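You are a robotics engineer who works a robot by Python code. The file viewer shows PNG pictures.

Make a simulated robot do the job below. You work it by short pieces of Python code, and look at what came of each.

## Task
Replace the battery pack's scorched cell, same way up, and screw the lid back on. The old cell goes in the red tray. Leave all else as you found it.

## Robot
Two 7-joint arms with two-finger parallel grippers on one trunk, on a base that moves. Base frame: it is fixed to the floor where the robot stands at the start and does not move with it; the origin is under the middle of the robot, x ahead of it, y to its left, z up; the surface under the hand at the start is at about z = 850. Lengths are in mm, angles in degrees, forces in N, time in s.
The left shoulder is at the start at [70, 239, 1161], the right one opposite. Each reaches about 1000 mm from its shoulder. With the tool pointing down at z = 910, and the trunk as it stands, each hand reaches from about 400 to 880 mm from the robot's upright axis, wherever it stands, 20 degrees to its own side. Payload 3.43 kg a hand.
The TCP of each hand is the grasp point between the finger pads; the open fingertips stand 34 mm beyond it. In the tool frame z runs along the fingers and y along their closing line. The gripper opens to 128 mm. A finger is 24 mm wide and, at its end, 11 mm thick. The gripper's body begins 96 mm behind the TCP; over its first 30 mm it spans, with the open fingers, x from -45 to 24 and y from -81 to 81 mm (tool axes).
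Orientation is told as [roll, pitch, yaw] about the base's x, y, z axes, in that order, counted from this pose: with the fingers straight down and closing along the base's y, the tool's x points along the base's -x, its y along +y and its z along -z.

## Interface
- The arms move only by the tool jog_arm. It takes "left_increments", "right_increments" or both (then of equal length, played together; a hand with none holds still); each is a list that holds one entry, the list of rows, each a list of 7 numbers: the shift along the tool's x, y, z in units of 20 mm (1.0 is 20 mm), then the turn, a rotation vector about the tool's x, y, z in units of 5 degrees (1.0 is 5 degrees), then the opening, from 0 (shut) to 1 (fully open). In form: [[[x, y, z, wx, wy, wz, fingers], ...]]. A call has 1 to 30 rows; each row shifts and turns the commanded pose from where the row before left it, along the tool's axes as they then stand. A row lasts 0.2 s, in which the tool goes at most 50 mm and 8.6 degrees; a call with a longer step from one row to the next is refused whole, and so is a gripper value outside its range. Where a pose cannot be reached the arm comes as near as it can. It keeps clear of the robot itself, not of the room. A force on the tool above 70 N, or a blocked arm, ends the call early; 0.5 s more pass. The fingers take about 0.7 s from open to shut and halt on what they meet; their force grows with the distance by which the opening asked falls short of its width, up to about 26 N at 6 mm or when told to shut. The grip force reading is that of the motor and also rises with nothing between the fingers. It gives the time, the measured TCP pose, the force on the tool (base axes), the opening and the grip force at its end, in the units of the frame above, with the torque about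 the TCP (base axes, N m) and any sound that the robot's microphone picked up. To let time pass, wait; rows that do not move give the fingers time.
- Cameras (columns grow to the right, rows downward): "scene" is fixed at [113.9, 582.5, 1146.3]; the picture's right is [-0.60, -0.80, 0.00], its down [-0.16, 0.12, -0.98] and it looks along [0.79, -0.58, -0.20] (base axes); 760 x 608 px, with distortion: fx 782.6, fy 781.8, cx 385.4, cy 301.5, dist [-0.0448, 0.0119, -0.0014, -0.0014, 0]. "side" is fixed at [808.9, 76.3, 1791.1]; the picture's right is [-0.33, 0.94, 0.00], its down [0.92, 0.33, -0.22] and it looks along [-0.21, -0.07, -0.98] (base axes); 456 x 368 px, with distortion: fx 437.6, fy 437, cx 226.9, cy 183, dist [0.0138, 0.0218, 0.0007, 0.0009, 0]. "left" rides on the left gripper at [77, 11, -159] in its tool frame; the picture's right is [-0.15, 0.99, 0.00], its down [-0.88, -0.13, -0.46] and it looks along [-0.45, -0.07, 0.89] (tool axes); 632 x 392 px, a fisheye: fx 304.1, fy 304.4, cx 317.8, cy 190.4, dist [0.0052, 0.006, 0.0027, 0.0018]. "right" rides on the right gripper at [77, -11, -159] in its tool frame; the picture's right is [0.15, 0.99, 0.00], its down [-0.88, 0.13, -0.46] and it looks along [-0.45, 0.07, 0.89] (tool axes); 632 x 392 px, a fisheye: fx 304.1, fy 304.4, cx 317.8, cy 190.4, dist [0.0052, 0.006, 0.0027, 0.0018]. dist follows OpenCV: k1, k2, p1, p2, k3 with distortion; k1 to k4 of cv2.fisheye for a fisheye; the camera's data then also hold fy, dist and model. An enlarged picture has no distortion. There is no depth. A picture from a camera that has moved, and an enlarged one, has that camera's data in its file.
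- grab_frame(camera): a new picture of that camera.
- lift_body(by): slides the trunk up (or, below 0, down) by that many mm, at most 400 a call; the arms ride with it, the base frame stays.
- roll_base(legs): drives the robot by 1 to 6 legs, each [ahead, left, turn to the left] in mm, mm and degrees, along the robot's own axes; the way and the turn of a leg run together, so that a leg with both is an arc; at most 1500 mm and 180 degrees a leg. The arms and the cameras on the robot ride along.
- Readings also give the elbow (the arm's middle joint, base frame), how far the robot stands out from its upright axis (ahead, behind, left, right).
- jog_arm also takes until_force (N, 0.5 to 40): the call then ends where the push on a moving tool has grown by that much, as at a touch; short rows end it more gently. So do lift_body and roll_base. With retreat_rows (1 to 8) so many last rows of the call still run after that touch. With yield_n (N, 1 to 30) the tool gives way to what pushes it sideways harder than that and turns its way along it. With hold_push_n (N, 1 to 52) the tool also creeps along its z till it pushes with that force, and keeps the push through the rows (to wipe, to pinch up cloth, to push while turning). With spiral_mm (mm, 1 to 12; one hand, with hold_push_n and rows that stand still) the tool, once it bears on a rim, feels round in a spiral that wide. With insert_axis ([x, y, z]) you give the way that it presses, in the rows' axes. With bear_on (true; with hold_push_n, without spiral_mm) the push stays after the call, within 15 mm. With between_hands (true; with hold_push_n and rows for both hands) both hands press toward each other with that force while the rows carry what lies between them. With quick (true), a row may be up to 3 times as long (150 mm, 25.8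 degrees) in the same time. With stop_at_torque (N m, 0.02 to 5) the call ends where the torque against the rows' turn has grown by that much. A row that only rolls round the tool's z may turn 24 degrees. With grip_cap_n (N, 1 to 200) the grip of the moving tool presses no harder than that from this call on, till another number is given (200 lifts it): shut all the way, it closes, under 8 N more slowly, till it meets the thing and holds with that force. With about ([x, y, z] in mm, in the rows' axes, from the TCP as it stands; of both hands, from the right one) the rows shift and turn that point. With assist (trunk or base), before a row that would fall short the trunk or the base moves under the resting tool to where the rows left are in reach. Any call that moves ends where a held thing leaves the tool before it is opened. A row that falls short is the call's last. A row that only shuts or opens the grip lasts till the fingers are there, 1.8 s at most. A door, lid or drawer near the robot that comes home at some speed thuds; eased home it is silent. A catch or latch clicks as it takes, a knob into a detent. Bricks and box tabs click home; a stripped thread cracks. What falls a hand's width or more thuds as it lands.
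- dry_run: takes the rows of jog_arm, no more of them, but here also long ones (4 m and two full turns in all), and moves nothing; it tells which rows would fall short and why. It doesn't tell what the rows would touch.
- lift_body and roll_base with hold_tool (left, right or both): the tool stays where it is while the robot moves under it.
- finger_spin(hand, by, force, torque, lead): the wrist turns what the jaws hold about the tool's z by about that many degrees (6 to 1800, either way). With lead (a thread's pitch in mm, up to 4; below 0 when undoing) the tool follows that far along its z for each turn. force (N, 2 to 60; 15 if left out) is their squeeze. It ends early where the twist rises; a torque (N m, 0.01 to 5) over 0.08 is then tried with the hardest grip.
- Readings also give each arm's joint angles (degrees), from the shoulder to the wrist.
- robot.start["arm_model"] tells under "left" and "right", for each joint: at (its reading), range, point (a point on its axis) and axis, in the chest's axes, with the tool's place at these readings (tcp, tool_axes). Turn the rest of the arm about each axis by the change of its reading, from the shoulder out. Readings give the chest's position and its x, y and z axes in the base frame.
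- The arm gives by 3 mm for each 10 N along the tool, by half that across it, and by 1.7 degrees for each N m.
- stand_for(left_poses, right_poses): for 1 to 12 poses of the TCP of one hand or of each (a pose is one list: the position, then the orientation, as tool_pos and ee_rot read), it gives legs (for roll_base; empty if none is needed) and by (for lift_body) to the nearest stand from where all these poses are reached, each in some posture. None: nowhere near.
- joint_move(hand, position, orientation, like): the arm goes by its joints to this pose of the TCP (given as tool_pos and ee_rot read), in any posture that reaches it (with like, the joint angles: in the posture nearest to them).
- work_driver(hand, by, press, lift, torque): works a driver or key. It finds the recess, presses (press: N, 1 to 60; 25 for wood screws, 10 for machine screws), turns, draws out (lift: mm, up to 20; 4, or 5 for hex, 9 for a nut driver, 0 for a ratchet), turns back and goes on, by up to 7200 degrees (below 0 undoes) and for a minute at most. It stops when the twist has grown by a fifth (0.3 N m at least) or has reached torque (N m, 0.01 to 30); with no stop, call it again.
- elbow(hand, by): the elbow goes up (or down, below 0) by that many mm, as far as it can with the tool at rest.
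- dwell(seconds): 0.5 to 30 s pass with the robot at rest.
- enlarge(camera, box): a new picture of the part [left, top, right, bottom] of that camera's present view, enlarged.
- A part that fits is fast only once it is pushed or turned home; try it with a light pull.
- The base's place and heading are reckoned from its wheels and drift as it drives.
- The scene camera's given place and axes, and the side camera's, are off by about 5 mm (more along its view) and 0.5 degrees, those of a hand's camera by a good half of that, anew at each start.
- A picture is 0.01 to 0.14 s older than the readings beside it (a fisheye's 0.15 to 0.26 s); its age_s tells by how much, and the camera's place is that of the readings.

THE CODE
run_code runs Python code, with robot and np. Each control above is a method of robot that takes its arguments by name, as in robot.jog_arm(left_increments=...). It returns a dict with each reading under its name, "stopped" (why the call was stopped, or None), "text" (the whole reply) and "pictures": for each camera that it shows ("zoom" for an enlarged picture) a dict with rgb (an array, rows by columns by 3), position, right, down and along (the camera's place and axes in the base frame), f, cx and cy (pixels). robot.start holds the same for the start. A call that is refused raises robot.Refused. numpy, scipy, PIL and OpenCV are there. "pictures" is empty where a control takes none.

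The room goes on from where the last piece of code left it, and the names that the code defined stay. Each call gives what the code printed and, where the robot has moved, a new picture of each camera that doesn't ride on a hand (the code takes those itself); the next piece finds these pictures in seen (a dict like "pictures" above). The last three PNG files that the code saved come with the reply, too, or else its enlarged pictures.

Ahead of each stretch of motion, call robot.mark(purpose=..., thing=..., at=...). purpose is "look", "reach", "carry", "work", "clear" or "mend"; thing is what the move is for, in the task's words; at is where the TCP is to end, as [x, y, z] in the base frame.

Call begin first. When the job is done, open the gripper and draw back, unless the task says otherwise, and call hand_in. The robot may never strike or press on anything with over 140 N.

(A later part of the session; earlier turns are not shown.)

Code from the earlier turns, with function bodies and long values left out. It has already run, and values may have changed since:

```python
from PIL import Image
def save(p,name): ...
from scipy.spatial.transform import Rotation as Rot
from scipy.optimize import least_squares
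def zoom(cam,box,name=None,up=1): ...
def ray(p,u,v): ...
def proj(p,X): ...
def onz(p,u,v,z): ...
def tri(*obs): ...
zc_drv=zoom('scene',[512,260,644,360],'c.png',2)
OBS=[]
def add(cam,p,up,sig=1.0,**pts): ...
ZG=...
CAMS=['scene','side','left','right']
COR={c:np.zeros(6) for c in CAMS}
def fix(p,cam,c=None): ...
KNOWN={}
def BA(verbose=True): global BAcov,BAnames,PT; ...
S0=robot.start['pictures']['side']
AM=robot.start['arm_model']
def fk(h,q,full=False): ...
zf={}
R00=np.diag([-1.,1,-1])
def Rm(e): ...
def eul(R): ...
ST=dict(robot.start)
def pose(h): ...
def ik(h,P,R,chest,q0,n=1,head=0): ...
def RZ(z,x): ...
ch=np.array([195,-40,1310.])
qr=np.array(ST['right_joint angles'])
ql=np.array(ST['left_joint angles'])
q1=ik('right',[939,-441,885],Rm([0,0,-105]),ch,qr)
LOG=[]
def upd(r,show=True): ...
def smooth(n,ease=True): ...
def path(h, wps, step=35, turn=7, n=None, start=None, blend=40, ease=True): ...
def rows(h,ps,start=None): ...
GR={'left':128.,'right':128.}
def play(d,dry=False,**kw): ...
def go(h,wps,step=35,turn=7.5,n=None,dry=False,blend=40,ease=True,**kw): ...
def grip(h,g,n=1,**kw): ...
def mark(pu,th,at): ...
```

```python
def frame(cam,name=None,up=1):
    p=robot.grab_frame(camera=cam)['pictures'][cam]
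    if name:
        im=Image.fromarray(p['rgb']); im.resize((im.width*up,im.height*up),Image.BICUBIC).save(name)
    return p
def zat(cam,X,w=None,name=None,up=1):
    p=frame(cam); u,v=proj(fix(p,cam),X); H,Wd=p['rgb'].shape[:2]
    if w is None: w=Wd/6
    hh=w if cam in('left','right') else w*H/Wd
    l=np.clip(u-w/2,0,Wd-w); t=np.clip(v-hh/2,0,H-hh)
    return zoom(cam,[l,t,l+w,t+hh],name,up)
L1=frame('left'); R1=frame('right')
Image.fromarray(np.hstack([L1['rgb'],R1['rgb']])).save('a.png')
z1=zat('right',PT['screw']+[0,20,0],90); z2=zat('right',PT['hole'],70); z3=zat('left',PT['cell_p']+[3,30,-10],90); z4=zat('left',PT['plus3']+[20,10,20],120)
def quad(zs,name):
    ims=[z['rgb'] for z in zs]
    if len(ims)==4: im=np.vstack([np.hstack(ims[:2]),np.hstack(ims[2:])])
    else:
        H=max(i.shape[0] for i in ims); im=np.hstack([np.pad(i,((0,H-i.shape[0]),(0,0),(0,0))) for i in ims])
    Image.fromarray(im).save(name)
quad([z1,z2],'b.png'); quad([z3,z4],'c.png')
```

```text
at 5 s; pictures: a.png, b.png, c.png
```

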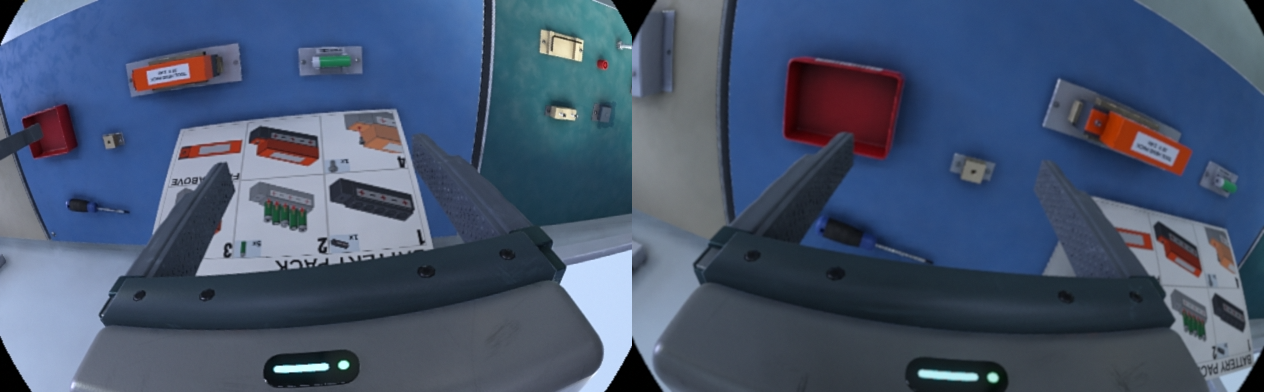

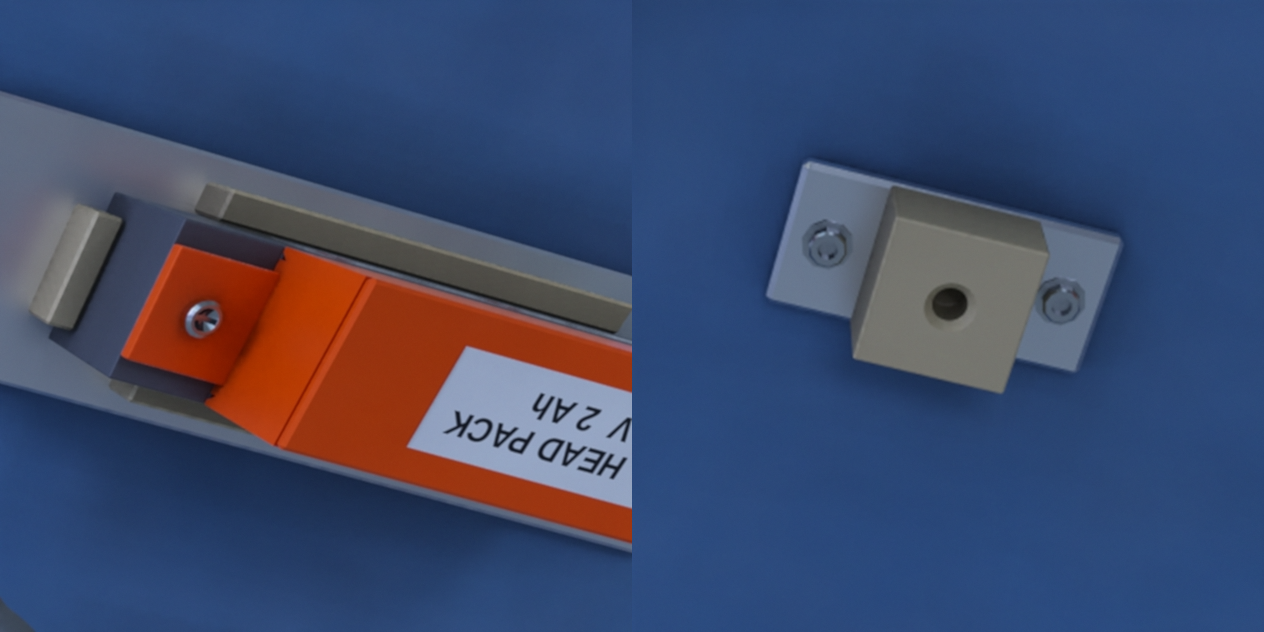

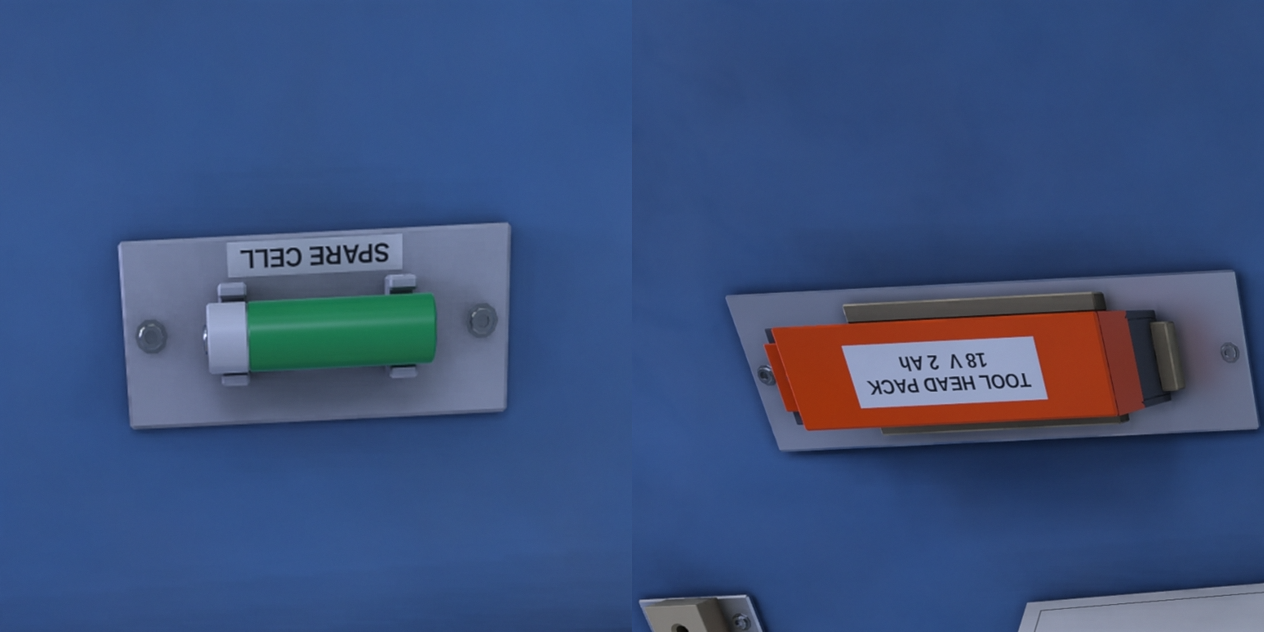

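```python
z5=zoom('right',[175,180,310,315],'a.png',2)
z6=zoom('left',[58,165,138,245],'b.png',2)
for cam,z,pts in(('right',z1,dict(lab_nr=(466,346.5),lab_fr=(407,447),screw=(205,320))),('right',z2,dict(hole=(949-632,306))),('left',z3,dict(cb_R=(149,336),cb_L=(483,320))),('left',z4,dict(lab_nr=(842-632,345.5),lab_fl=(1047-632,399),boltL=(1230-632,352)))):
    for n,uv in pts.items(): print(cam,n,onz(fix(z,cam),*uv,PT[n][2])-PT[n])
```

```text
right lab_nr [-2.55  1.95  0.  ]
right lab_fr [-2.49  2.2   0.  ]
right screw [-2.56  1.57  0.  ]
right hole [-2.06  0.84  0.  ]
left cb_R [-2.44 -0.28  0.  ]
left cb_L [-2.32  0.56  0.  ]
left lab_nr [-2.33 -0.05  0.  ]
left lab_fl [-2.17 -0.48  0.  ]
left boltL [-2.32  0.62  0.  ]
at 5 s; pictures: a.png, b.png
```

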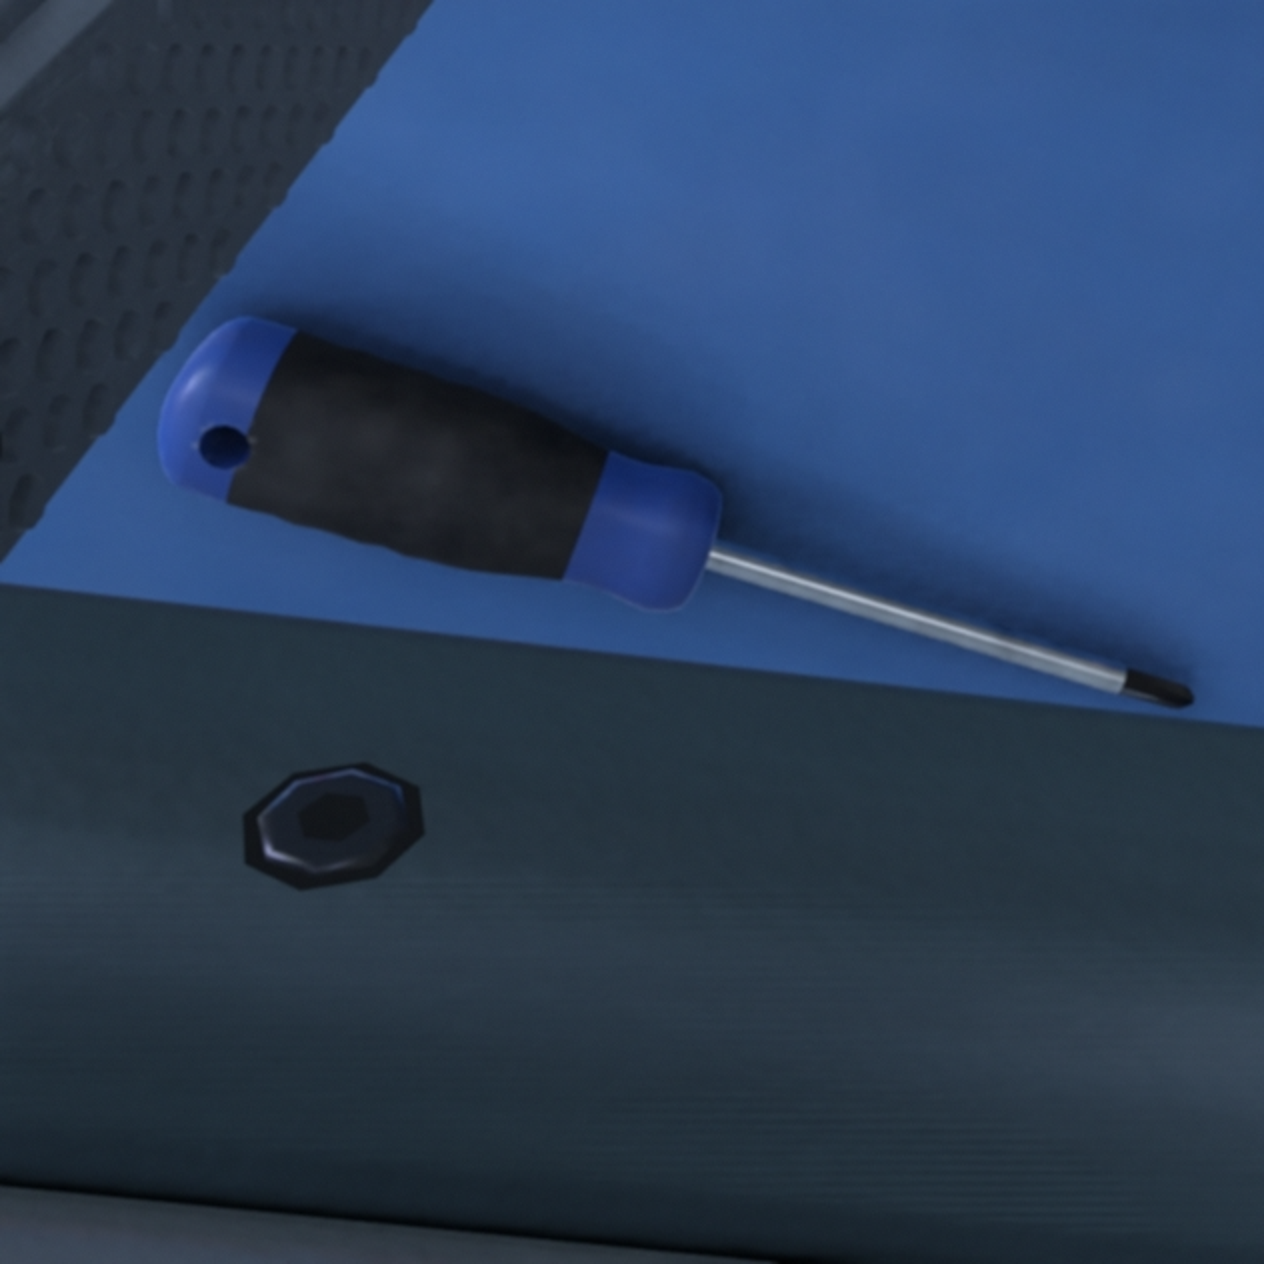

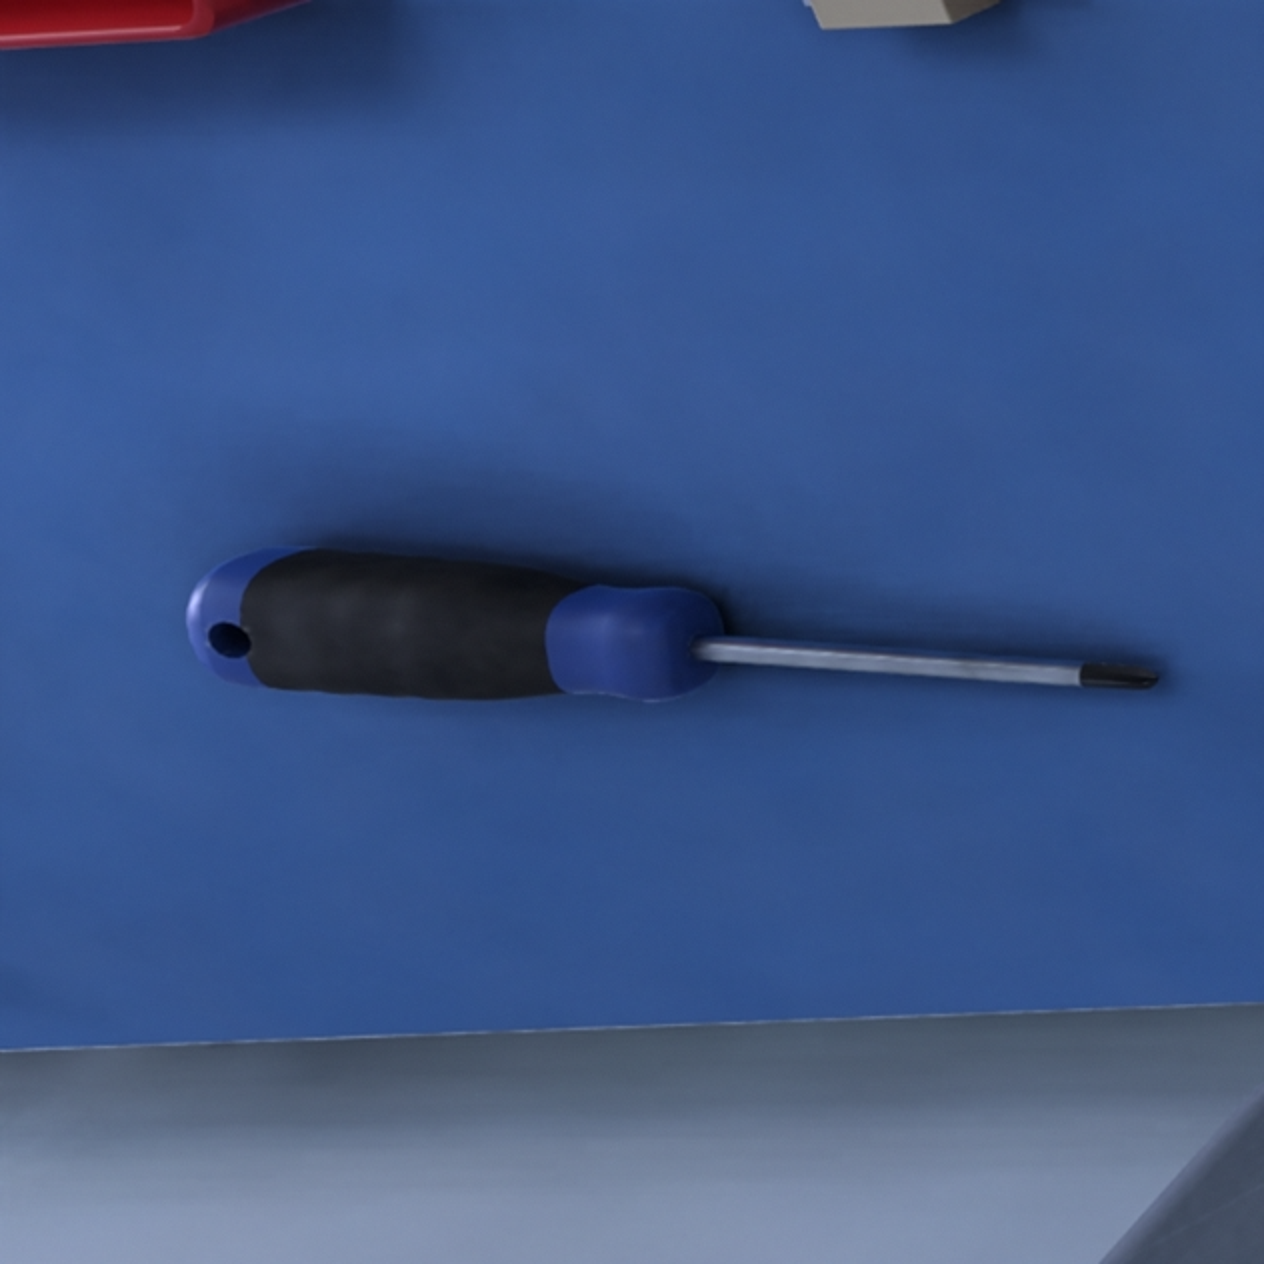

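```python
for o in OBS: o[2]['stand']=0
STAND=1
KST={n:0 for n in KNOWN}
def add(cam,p,up,sig=1.0,du=0,**pts):
    for n,(u,v) in pts.items():
        q={k:x for k,x in p.items() if k!='rgb'}; q['stand']=STAND
        OBS.append((n,cam,q,(u-du+.5)/up-.5,(v+.5)/up-.5,sig))
SO=np.zeros((6,3))
def BA(verbose=True):
    global PT,VW
    cnt={}
    for o in OBS: cnt.setdefault(o[0],set()).add(tuple(np.round(o[2]['position']/5)))
    names=sorted(n for n in cnt if len(cnt[n])>1 or n in KNOWN)
    X0=[KNOWN[n][0] if n in KNOWN else tri(*[(fix(o[2],o[1]),o[3],o[4]) for o in OBS if o[0]==n])[0] for n in names]
    ob=[o for o in OBS if o[0] in names]
    ix=np.array([names.index(o[0]) for o in ob]); ic=np.array([CAMS.index(o[1]) for o in ob])
    A=np.array([np.array([o[2]['right'],o[2]['down'],o[2]['along']]).T for o in ob]); P=np.array([o[2]['position'] for o in ob])
    f=np.array([o[2]['f'] for o in ob]); uv=np.array([[o[3]-o[2]['cx'],o[4]-o[2]['cy']] for o in ob]); sg=np.array([o[5] for o in ob])
    own=np.array([o[0] in KNOWN and o[1] in('left','right') and o[0][1]==o[1][0] for o in ob])
    keys=[(o[1],)+tuple(np.round(o[2]['position'])) if o[1] in('left','right') and not w else None for o,w in zip(ob,own)]
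    uk=[k for k in dict.fromkeys(keys) if k]; iv=np.array([uk.index(k)+1 if k else 0 for k in keys]); nv=len(uk)
    sp=np.array([KST[o[0]] if o[0] in KNOWN else STAND for o in ob]); sc=np.array([o[2]['stand'] if o[1] in('left','right') else STAND for o in ob])
    c0=np.array([700,-100,0.]); n0=24+3*STAND; n1=n0+6*nv
    zg=[[names.index(n) for n in g if n in names] for g in ZG]; kn=[n for n in KNOWN if n in names]; ki=[names.index(n) for n in kn]
    KX=np.array([KNOWN[n][0] for n in kn]); KS=np.array([KNOWN[n][1] for n in kn])
    def rz(X,a):
        a=np.radians(a); return np.c_[X[:,0]*np.cos(a)-X[:,1]*np.sin(a),X[:,0]*np.sin(a)+X[:,1]*np.cos(a),X[:,2]]
    def res(x,raw=False):
        C=x[:24].reshape(4,6); S=np.vstack([x[24:n0].reshape(-1,3),np.zeros(3)]); V=np.vstack([np.zeros(6),x[n0:n1].reshape(-1,6)]); X=x[n1:].reshape(-1,3)
        Xw=rz(X[ix]-c0,S[sp,2])+S[sp]*[1,1,0]; Xw=rz(Xw-S[sc]*[1,1,0],-S[sc,2])+c0
        CC=C[ic]+V[iv]
        Rc=Rot.from_rotvec(np.radians(CC[:,3:])).as_matrix()
        c=np.einsum('nji,nj->ni',Rc,np.einsum('nji,nj->ni',A,Xw-P)-CC[:,:3])
        r=(c[:,:2]/c[:,2:]*f[:,None]-uv)
        if raw: return r
        out=[(r/sg[:,None]).ravel(),(C/np.array([[6,6,9,.5,.5,.5]]*2+[[3,3,4,.3,.3,.3]]*2)).ravel(),(V[1:]/np.array([.3,.3,.3,.06,.06,.06])).ravel(),(S/[8,8,.6]).ravel(),((X[ki]-KX)/KS).ravel()]
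        for g in zg: out.append((X[g,2]-X[g,2].mean())/.15)
        return np.concatenate(out)
    s=least_squares(res,np.r_[np.concatenate([COR[c] for c in CAMS]),SO[:STAND].ravel(),np.zeros(6*nv),np.ravel(X0)],x_scale='jac',max_nfev=15)
    s=least_squares(res,s.x,loss='soft_l1',f_scale=2,x_scale='jac',max_nfev=15)
    for i,c in enumerate(CAMS): COR[c]=s.x[6*i:6*i+6]
    SO[:STAND]=s.x[24:n0].reshape(-1,3); VW=dict(zip(uk,s.x[n0:n1].reshape(-1,6)))
    PT=dict(zip(names,s.x[n1:].reshape(-1,3)))
    sd=np.sqrt(np.diag(np.linalg.inv(s.jac.T@s.jac)))
    r=res(s.x,True)
    print('rms',np.sqrt((r**2).mean())); print(COR,SO[:STAND])
    for o,e in zip(ob,r):
        if np.linalg.norm(e)>3*o[5]: print('  bad',o[0],o[1],e)
    for i,n in enumerate(names):
        if verbose is True or n in verbose: print(n,PT[n],sd[n1+3*i:n1+3+3*i])
add('right',z1,1,1,lab_nr=(466,346.5),lab_fr=(407,447),screw=(205,320),lid_nr=(373,280),lid_fr=(283,448),tab_n=(180,247),tab_f=(127,359),body_nr=(189,219))
add('right',z2,1,1.5,du=632,hole=(949,306),blk_nr=(895,218))
add('left',z3,1,1,cb_R=(149,336),cb_L=(483,320),sl_nr=(226.5,242.5),sl_nl=(402,234),sl_fl=(402,269),cp_nr=(119,243),cp_nl=(509,224),cp_fl=(506,410),cp_fr=(130,427))
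add('left',z4,1,1,du=632,lab_nr=(842,345.5),lab_fl=(1047,399),lab_nl=(1033,336),lab_fr=(861,408),boltL=(1230,352),boltR=(764,375),pl_nr=(726,296),pl_nl=(1234,271),pl_fl=(1258,428),pl_fr=(779,450))
add('right',z5,2,1,dtip=(1194,699),dhole=(224,446),dneck=(710,556))
add('left',z6,2,1,dtip=(1159,679),dhole=(230,640),dneck=(700,650))
BA(['screw','hole','dtip','dneck','dhole','cell_p','pl_nr','cp_nr','lid_nr'])
for k,v in VW.items(): print(k,v)
ax=PT['dtip']-PT['dneck']; print(np.linalg.norm(ax)); ax/=np.linalg.norm(ax); print(ax,np.degrees(np.arcsin(ax[2])),np.degrees(np.arctan2(ax[0],ax[1])))
def lineray(p,u,v,P0,a):
    o,d=ray(p,u,v); n=np.cross(a,d); s=np.linalg.solve(np.c_[a,-d,n/np.linalg.norm(n)],o-P0); return s[0],s[2]
for uv in [(165,400),(297,328),(227,503),(450,381),(400,553),(530,411),(470,570),(609,451),(563,579),(690,471),(650,611),(1128,668),(1121,693)]:
    print(uv,np.array(lineray(fix(z5,'right'),uv[0]/2-.25,uv[1]/2-.25,PT['dneck'],ax)))
print('scene')
for uv in [(750,527),(780,709),(852,517),(900,686),(1000,469),(1030,687),(1200,441),(1262,655),(1346,530)]:
    print(uv,np.array(lineray(fix(zc_drv,'scene'),uv[0]/2-.25,uv[1]/2-.25,PT['dneck'],ax)))
r=fix(R1,'right')
for uv in [(790-632,58),(905-632,75),(887-632,158),(785-632,138)]: print(onz(r,*uv,895))
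print(onz(fix(z6,'left'),300,514,850))
```

```text
rms 0.6301660047069718
{'scene': array([ 2.44,  0.85, -4.82, -0.48, -0.05, -0.31]), 'side': array([ 1.67, -3.67,  5.85,  0.06, -0.43,  0.14]), 'left': array([-4.92,  0.38, -1.01, -0.16,  0.13,  0.36]), 'right': array([ 1.77, -0.72,  3.77, -0.3 , -0.01,  0.06])} [[-2.68  1.11  0.07]]
cell_p [722.73 166.03 871.42] [0.74 0.6  0.65]
cp_nr [695.18 145.71 853.24] [0.73 0.57 0.53]
dhole [ 909.91 -506.86  880.73] [1.08 0.95 1.15]
dneck [ 937.23 -423.    861.25] [1.05 0.84 1.13]
dtip [ 964.93 -324.18  854.94] [0.88 0.68 1.07]
hole [ 783.95 -290.46  869.72] [0.7  0.53 0.81]
lid_nr [ 660.4  -133.54  931.36] [0.57 0.5  0.45]
pl_nr [ 639.05 -197.89  855.34] [0.68 0.56 0.53]
screw [ 678.54 -150.64  903.82] [0.61 0.5  0.55]
('left', np.float64(505.0), np.float64(220.0), np.float64(1255.0)) [-0.17  0.29 -0.38 -0.07 -0.03 -0.02]
('right', np.float64(431.0), np.float64(-311.0), np.float64(1252.0)) [ 0.11  0.14 -0.15 -0.04  0.04 -0.  ]
('right', np.float64(622.0), np.float64(-350.0), np.float64(1252.0)) [ 0.01 -0.01  0.09  0.01 -0.02  0.01]
('left', np.float64(696.0), np.float64(182.0), np.float64(1405.0)) [-0.02 -0.09  0.16  0.03  0.01  0.  ]
102.82720649663136
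[ 0.27  0.96 -0.06] -3.517297636506328 15.657059382474218
(165, 400) [-103.06   -1.19]
(297, 328) [-86.11  18.31]
(227, 503) [-86.24 -15.79]
(450, 381) [-56.78  17.24]
(400, 553) [-54.23 -15.83]
(530, 411) [-40.94  16.24]
(470, 570) [-41.18 -15.27]
(609, 451) [-24.39  13.37]
(563, 579) [-24.39 -12.11]
(690, 471) [-8.51 14.22]
(650, 611) [ -6.89 -13.32]
(1128, 668) [87.74  2.08]
(1121, 693) [87.84 -3.07]
scene
(750, 527) [ -7.11 -12.91]
(780, 709) [-6.96 13.95]
(852, 517) [-24.53 -12.11]
(900, 686) [-27.77  13.42]
(1000, 469) [-50.99 -15.8 ]
(1030, 687) [-49.74  16.6 ]
(1200, 441) [-86.31 -15.45]
(1262, 655) [-90.66  17.42]
(1346, 530) [-109.33    0.99]
[ 651.89 -540.49  895.  ]
[ 663.69 -393.23  895.  ]
[ 769.4 -405.6  895. ]
[ 757.76 -549.07  895.  ]
[1047.85 -526.25  850.  ]
at 5 s; pictures: none, as the robot has not moved
```

```python
DAX=ax.copy(); DNECK=PT['dneck'].copy()
zt=np.array([0,0,-1.]); zt=zt-DAX*(zt@DAX); Rdrv=RZ(zt,DAX)
Pdrv=DNECK-14*DAX-25*Rdrv[:,2]; print(Pdrv,eul(Rdrv))
pre=Pdrv-55*Rdrv[:,2]
w=[(Pdrv-115*Rdrv[:,2],Rdrv,60),(pre,Rdrv,56)]
r=go('right',w,dry=True)
```

```text
[ 933.87 -434.98  887.06] [   0.     -3.52 -105.66]
22 rows; every row is in reach
at 5 s; pictures: scene, side
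```

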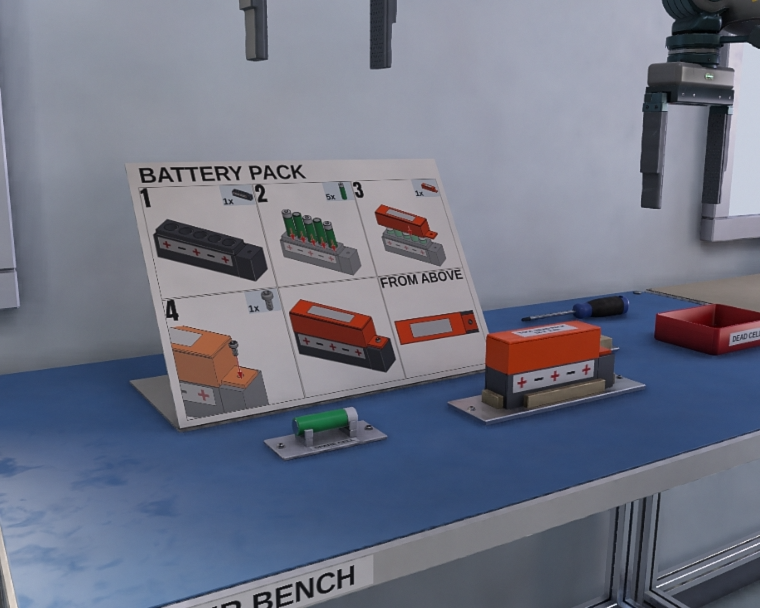

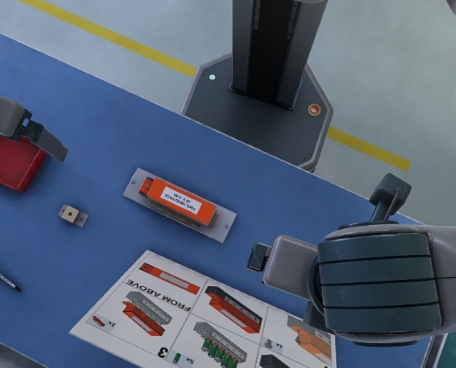

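```python
mark('reach','screwdriver',Pdrv)
r=go('right',w); print(pre)
R2=frame('right','a.png',2)
z7=zat('right',DNECK+10*DAX,230,'b.png',2)
print(proj(fix(z7,'right'),np.array([PT['dtip'],PT['dneck'],PT['dhole']]))*2+.5)
```

```text
stopped: None clock 11.2
  > right joints allow a turn about the tool's z of: [240.0, -120.0]
  right [ 933.6 -432.1  942.7] [  -0.1   -3.5 -105.5] [ 0.9 -0.2  0.1] [-0.01 -0.05 -0.02] 57.9 0.1 [  70.1   36.6  -69.2   59.9 -110.9   91.   -54. ]
[ 934.78 -431.73  941.96]
[[ 726.76   37.69]
 [ 616.35  758.1 ]
 [ 528.81 1224.59]]
at 11 s; pictures: scene, side, a.png, b.png
```

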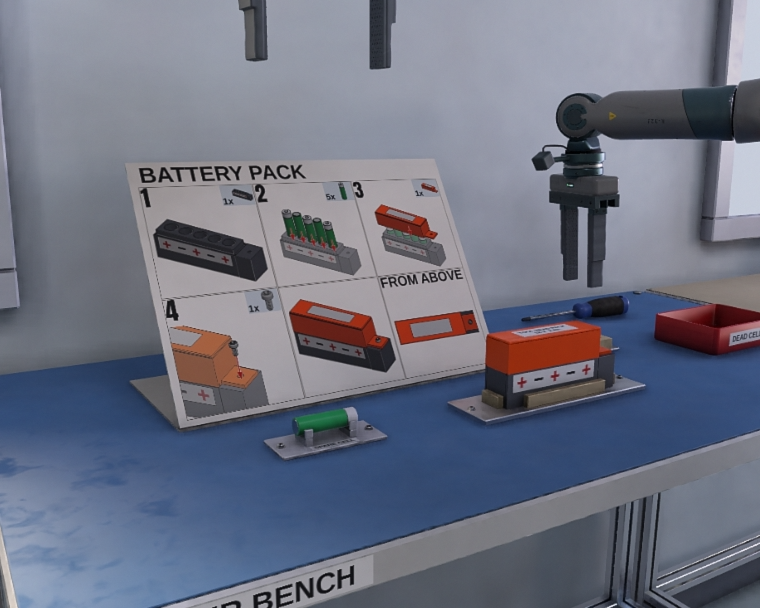

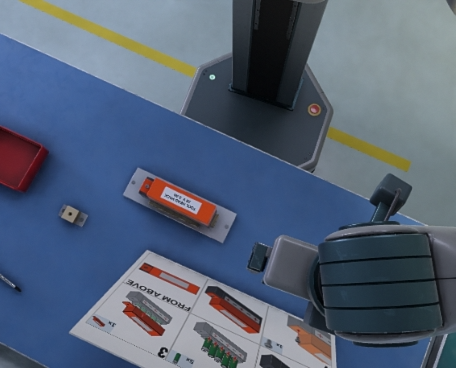

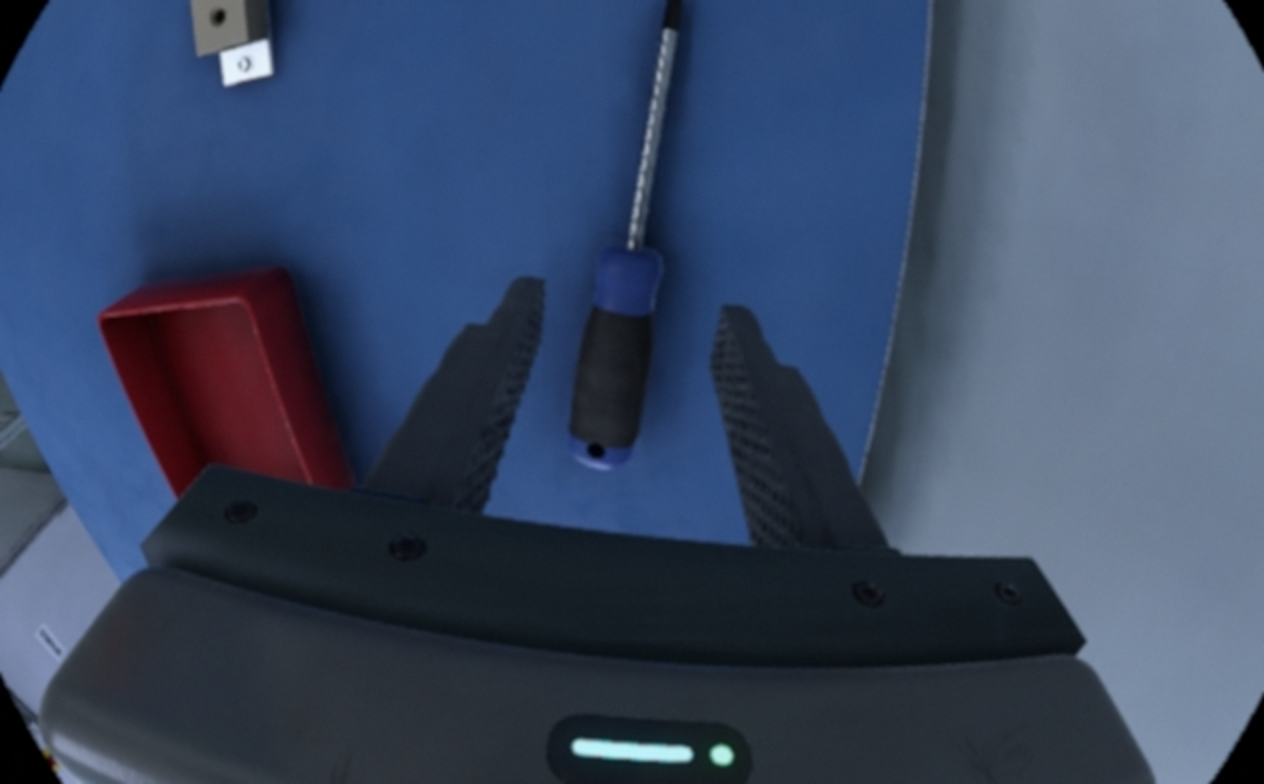

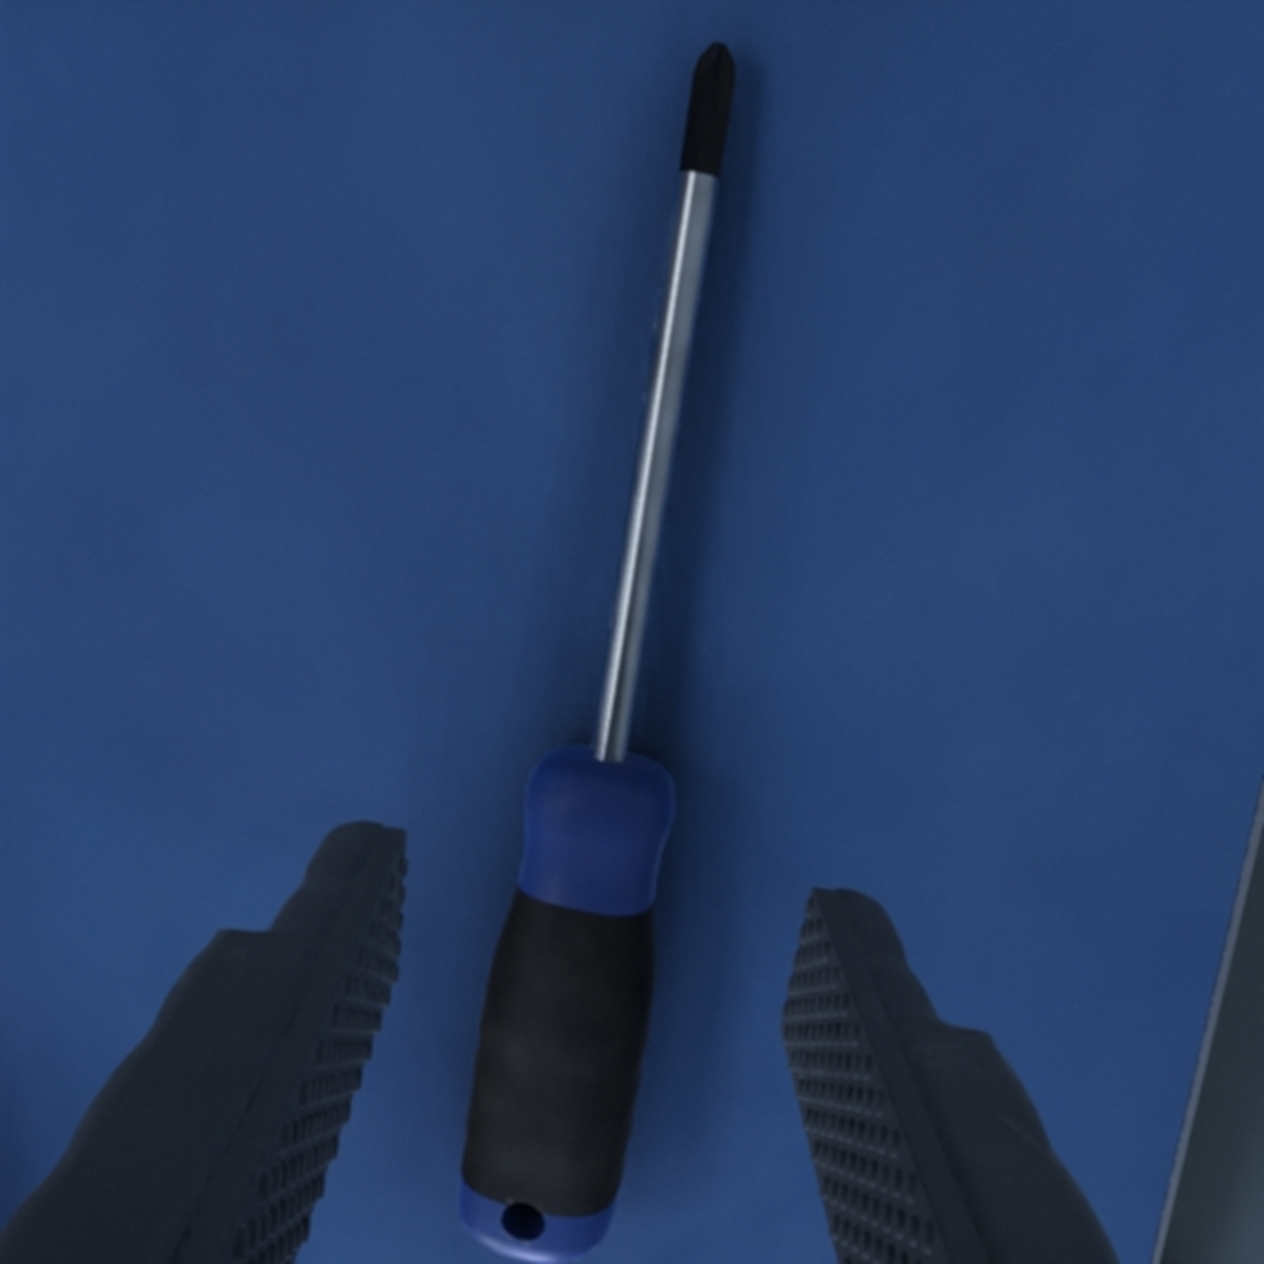

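```python
add('right',z7,2,1,dtip=(719,42),dneck=(610,759),dhole=(523,1221))
BA(['screw','hole','dtip','dneck','dhole','pl_nr','cp_nr'])
for k,v in VW.items(): print(k[0],v)
z8=zat('scene',[935,-430,895],127,'a.png',2)
p,R=pose('right'); g=ST['right_grip_width']/2
print(proj(fix(z8,'scene'),np.array([p+R@[sx*12,sy*g,34] for sx in(1,-1) for sy in(1,-1)]))*2+.5)
```

```text
rms 0.6267824343613757
{'scene': array([ 1.86,  0.28, -5.12, -0.54, -0.  , -0.34]), 'side': array([ 1.49, -3.1 ,  5.97,  0.12, -0.39,  0.17]), 'left': array([-4.9 ,  0.6 , -0.93, -0.1 ,  0.12,  0.39]), 'right': array([ 1.73, -0.36,  3.67, -0.19,  0.01,  0.09])} [[-2.95  1.32  0.05]]
cp_nr [694.75 145.91 853.07] [0.66 0.5  0.48]
dhole [ 908.97 -506.61  880.25] [0.48 0.56 0.84]
dneck [ 936.36 -423.02  860.71] [0.47 0.48 0.88]
dtip [ 964.16 -324.24  854.32] [0.43 0.38 0.81]
hole [ 783.24 -290.37  869.37] [0.41 0.39 0.68]
pl_nr [ 638.37 -197.66  855.18] [0.46 0.48 0.46]
screw [ 677.95 -150.45  903.65] [0.43 0.42 0.5 ]
left [-0.17  0.3  -0.43 -0.07 -0.03 -0.03]
right [ 0.11  0.14 -0.15 -0.04  0.04  0.01]
right [ 0.02 -0.13  0.16  0.04 -0.02  0.01]
left [-0.02 -0.12  0.21  0.04  0.01  0.01]
right [ 0.08  0.04 -0.09 -0.01  0.01  0.  ]
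[[603.35 480.5 ]
 [845.61 553.36]
 [746.67 460.28]
 [993.35 531.83]]
at 11 s; pictures: a.png
```

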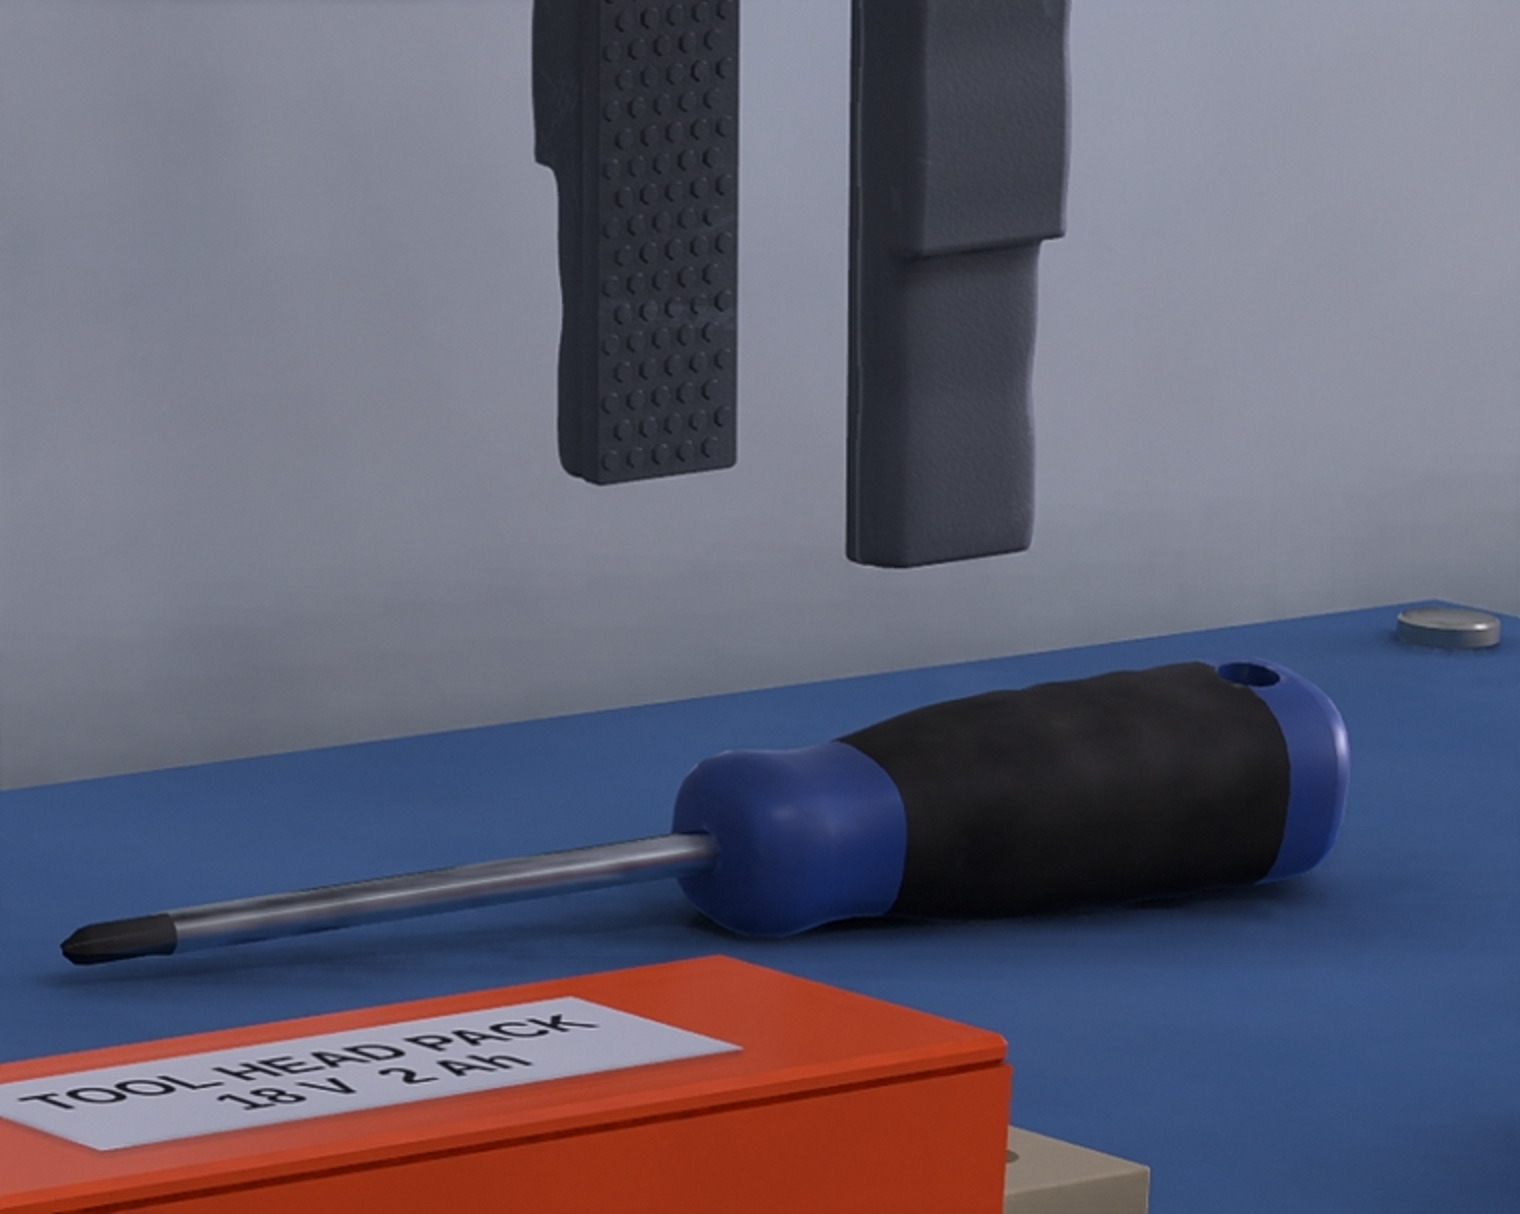

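```python
def known(n,X,s=.6): KNOWN[n]=(np.array(X),np.ones(3)*s); KST[n]=STAND
known('k1',p+R@[11.7,g+.3,34]); known('k2',p+R@[-11.7,g+.3,34]); known('k3',p+R@[11.7,-g-.3,34])
add('scene',z8,2,1,k1=(599,485),k2=(736,466),k3=(846,559))
DNECK=PT['dneck'].copy(); DTIP=PT['dtip'].copy()
Pdrv=DNECK-15*DAX-25.5*Rdrv[:,2]; print(Pdrv)
r=go('right',[(Pdrv,Rdrv,50)],step=15)
if r['stopped'] is None and abs(r['right_ft_force'][2])<5:
    r=grip('right',0)
z9=zat('right',DNECK+0*DAX,260,'b.png',1)
z10=zat('scene',[935,-430,895],127,'a.png',1)
```

```text
[ 932.74 -435.93  887.09]
stopped: None clock 12.8
  > right joints allow a turn about the tool's z of: [250.0, -110.0]
  right [ 934.6 -437.1  889.5] [   0.1   -3.7 -105.9] [-0.4  0.2  0.3] [ 0.01 -0.04  0.02] 51.8 0.2 [  66.6   34.9  -70.2   55.4 -112.1   85.6  -55.7]
stopped: None clock 13.5
  > left_mean force: [0.47, 0.04, -0.07]
  > right_mean force: [0.05, 0.25, 0.61]
  > right joints allow a turn about the tool's z of: [250.0, -110.0]
  right [ 934.4 -437.6  889.3] [   0.1   -3.7 -105.9] [-0.3  1.4  0.8] [ 0.02 -0.01  0.01] 26.4 26.0 [  66.6   34.8  -70.2   55.2 -112.1   85.6  -55.8]
at 14 s; pictures: scene, side, b.png, a.png
```

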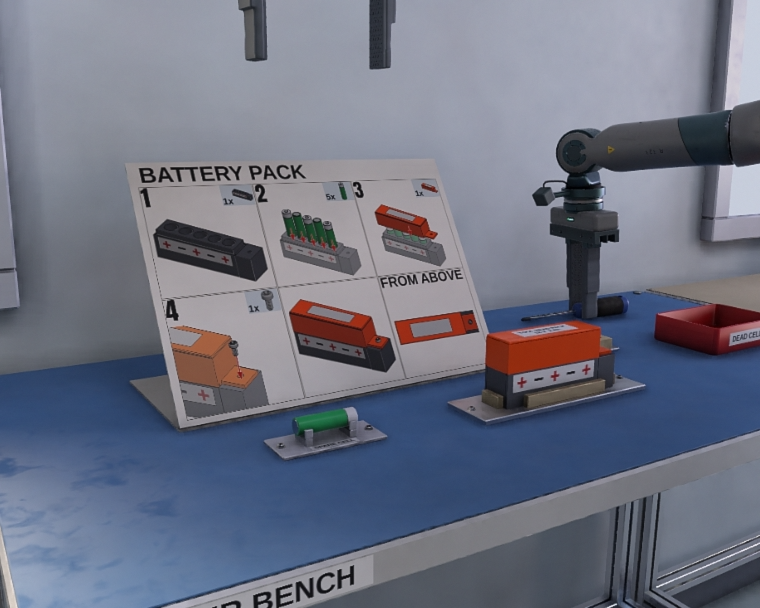

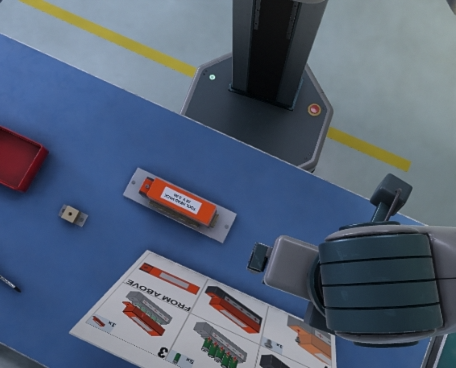

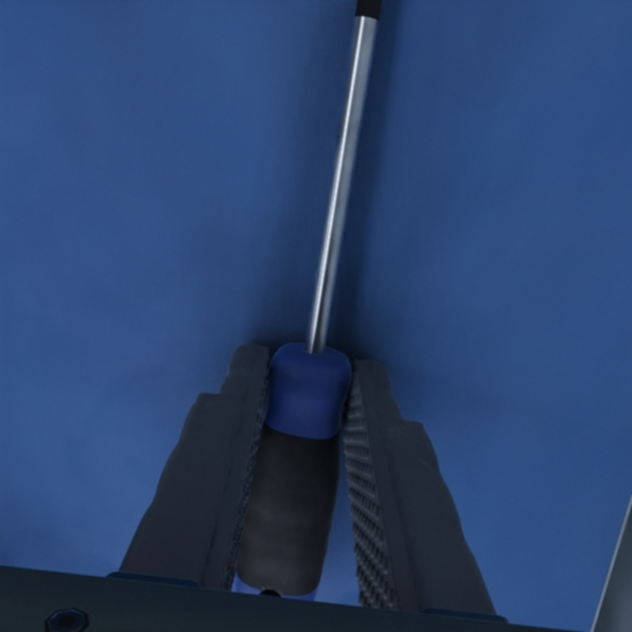

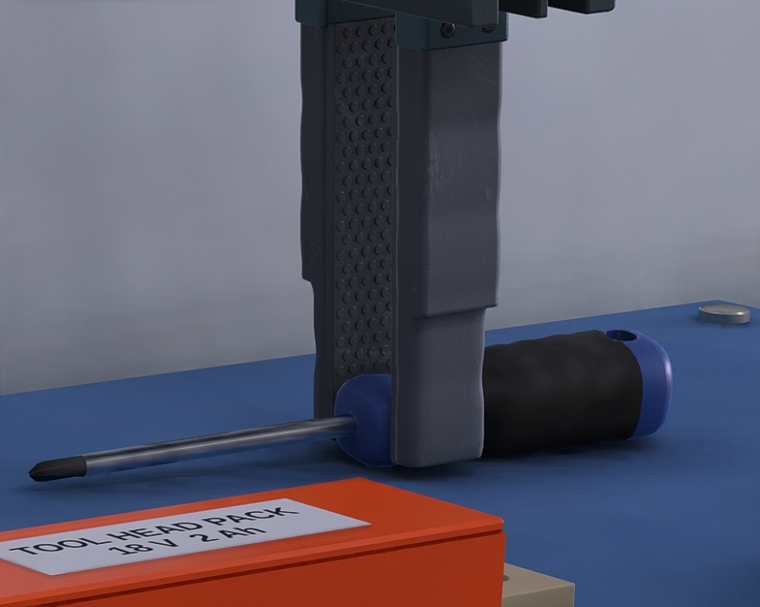

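```python
Pdrv_meas,Rdrv_meas=pose('right')
def smooth(n,ease=True):
    i=np.arange(n); v=np.minimum(1,np.minimum((i+1)/2.5,(n-i)/3.5)) if ease else np.ones(n)
    return np.cumsum(v)/v.sum()
def path(h,wps,step=35,turn=7.5,n=None,start=None,blend=40,ease=True):
    p,R=pose(h) if start is None else start
    W=[(p,R,GR[h])]
    for w in wps: W.append((np.array(w[0],float),W[-1][1] if w[1] is None else w[1],W[-1][2] if w[2] is None else w[2]))
    sp=[w[3] if len(w)>3 else step for w in wps]
    Ls=[max(np.linalg.norm(b[0]-a[0])/s,np.degrees(Rot.from_matrix(a[1].T@b[1]).magnitude())/turn,1e-3) for a,b,s in zip(W,W[1:],sp)]
    S=np.r_[0,np.cumsum(Ls)]
    def mix(a,b,t): return a[0]+t*(b[0]-a[0]),a[1]@Rot.from_rotvec(t*Rot.from_matrix(a[1].T@b[1]).as_rotvec()).as_matrix(),a[2]+t*(b[2]-a[2])
    def lin(s):
        i=min(max(np.searchsorted(S,s)-1,0),len(Ls)-1); return mix(W[i],W[i+1],(s-S[i])/Ls[i])
    def at(s):
        for i in range(1,len(Ls)):
            b=min(blend/step,Ls[i-1]/2,Ls[i]/2)
            if abs(s-S[i])<b:
                t=(s-S[i]+b)/(2*b); return mix(mix(lin(S[i]-b),W[i],t),mix(W[i],lin(S[i]+b),t),t)
        return lin(s)
    if n is None: n=max(1,int(np.ceil(S[-1]+(min(2.2,S[-1]*.6) if ease else 0))))
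    return [at(t*S[-1]) for t in smooth(n,ease)]
def simq(h,ps,every=1):
    q=np.array(ST[h+'_joint angles']); ch=np.array(ST['chest position']); hd=np.degrees(np.arctan2(ST['chest axes'][0][1],ST['chest axes'][0][0]))
    for i,(p,R,g) in enumerate(ps):
        q,e,el=ik(h,p,R,ch,q,head=hd)
        if i%every==0 or i==len(ps)-1: print(i,p.round(0),q,e,el)
V=PT['pl_nl']-PT['pl_nr']+PT['pl_fl']-PT['pl_fr']; V[2]=0; V/=np.linalg.norm(V); U=np.array([V[1],-V[0],0]); Z=np.array([0,0,1.]); print(V,np.degrees(np.arctan2(U[1],U[0])))
SCR=PT['screw'].copy()
Rho=RZ(V,-Z); Pho=np.r_[SCR[:2],1070]-28*V
Rmid=RZ(V-Z,U)
wr=[(Pdrv_meas+[0,0,50],None,0,25),([775,-330,1010],Rmid,0),(Pho,Rho,0)]
pr=path('right',wr,turn=7.8)
RL=RZ(-Z,-V)
pl=path('left',[(np.r_[SCR[:2],1215],RL,60)],n=len(pr))
simq('right',pr,3); simq('left',pl,9)
for p,R,g in pr[::3]: print((p+R@[120,0,28]).round(0),(p+R@[-88,0,28]).round(0))
r=play({'right':pr,'left':pl},dry=True)
```

```text
[0.11 0.99 0.  ] -6.14969790822893
0 [ 934. -438.  899.] [  67.   34.  -70.   53. -112.   86.  -57.] 0.0 [ 610. -492. 1178.]
3 [ 919. -427.  946.] [  69.   37.  -67.   59. -107.   93.  -48.] 0.0 [ 604. -509. 1194.]
6 [ 879. -400.  964.] [ 65.  41. -61.  65. -97.  96. -27.] 0.0 [ 580. -537. 1184.]
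9 [ 839. -373.  982.] [ 59.  47. -54.  76. -86.  92.  -5.] 0.0 [ 540. -572. 1167.]
12 [ 799. -346.  999.] [ 50.  54. -48.  89. -77.  81.  18.] 0.0 [ 486. -609. 1153.]
15 [ 766. -316. 1015.] [ 44.  58. -45.  97. -69.  72.  37.] 0.0 [ 450. -628. 1148.]
18 [ 743. -281. 1029.] [ 41.  57. -45.  98. -59.  70.  52.] 0.0 [ 447. -624. 1136.]
21 [ 719. -246. 1043.] [ 37.  57. -45. 101. -49.  64.  66.] 0.0 [ 434. -624. 1122.]
24 [ 696. -210. 1057.] [ 31.  57. -45. 107. -39.  53.  79.] 0.0 [ 412. -626. 1108.]
27 [ 677. -182. 1069.] [ 26.  58. -45. 114. -32.  41.  87.] 0.0 [ 391. -627. 1096.]
28 [ 675. -178. 1070.] [ 25.  58. -45. 114. -31.  40.  88.] 0.0 [ 389. -627. 1095.]
0 [ 772.  165. 1245.] [  93.   37.  -67.  101.  -82.  114. -112.] 0.0 [ 621.  434. 1342.]
9 [ 741.   60. 1235.] [ 93.  26. -69. 104. -81. 111. -71.] 0.0 [ 657.  363. 1347.]
18 [ 709.  -47. 1225.] [ 95.  14. -72. 103. -81. 108. -32.] 0.0 [ 682.  273. 1355.]
27 [ 679. -147. 1215.] [ 96.   1. -75.  96. -82. 104.  -0.] 0.0 [ 687.  180. 1366.]
28 [ 678. -150. 1215.] [ 96.   1. -75.  96. -82. 104.   1.] 0.0 [ 687.  176. 1365.]
[ 967. -324.  863.] [ 910. -524.  877.]
[ 965. -317.  917.] [ 883. -508.  919.]
[ 957. -306.  947.] [ 816. -458.  929.]
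[ 943. -308.  970.] [ 758. -400.  947.]
[ 918. -317.  985.] [ 712. -338.  972.]
[ 884. -314.  981.] [ 681. -281. 1009.]
[ 843. -285.  958.] [ 667. -236. 1057.]
[ 791. -247.  943.] [ 664. -199. 1101.]
[ 732. -199.  940.] [ 670. -170. 1136.]
[ 684. -156.  948.] [ 677. -152. 1156.]
29 rows; every row is in reach
at 14 s; pictures: scene, side
```

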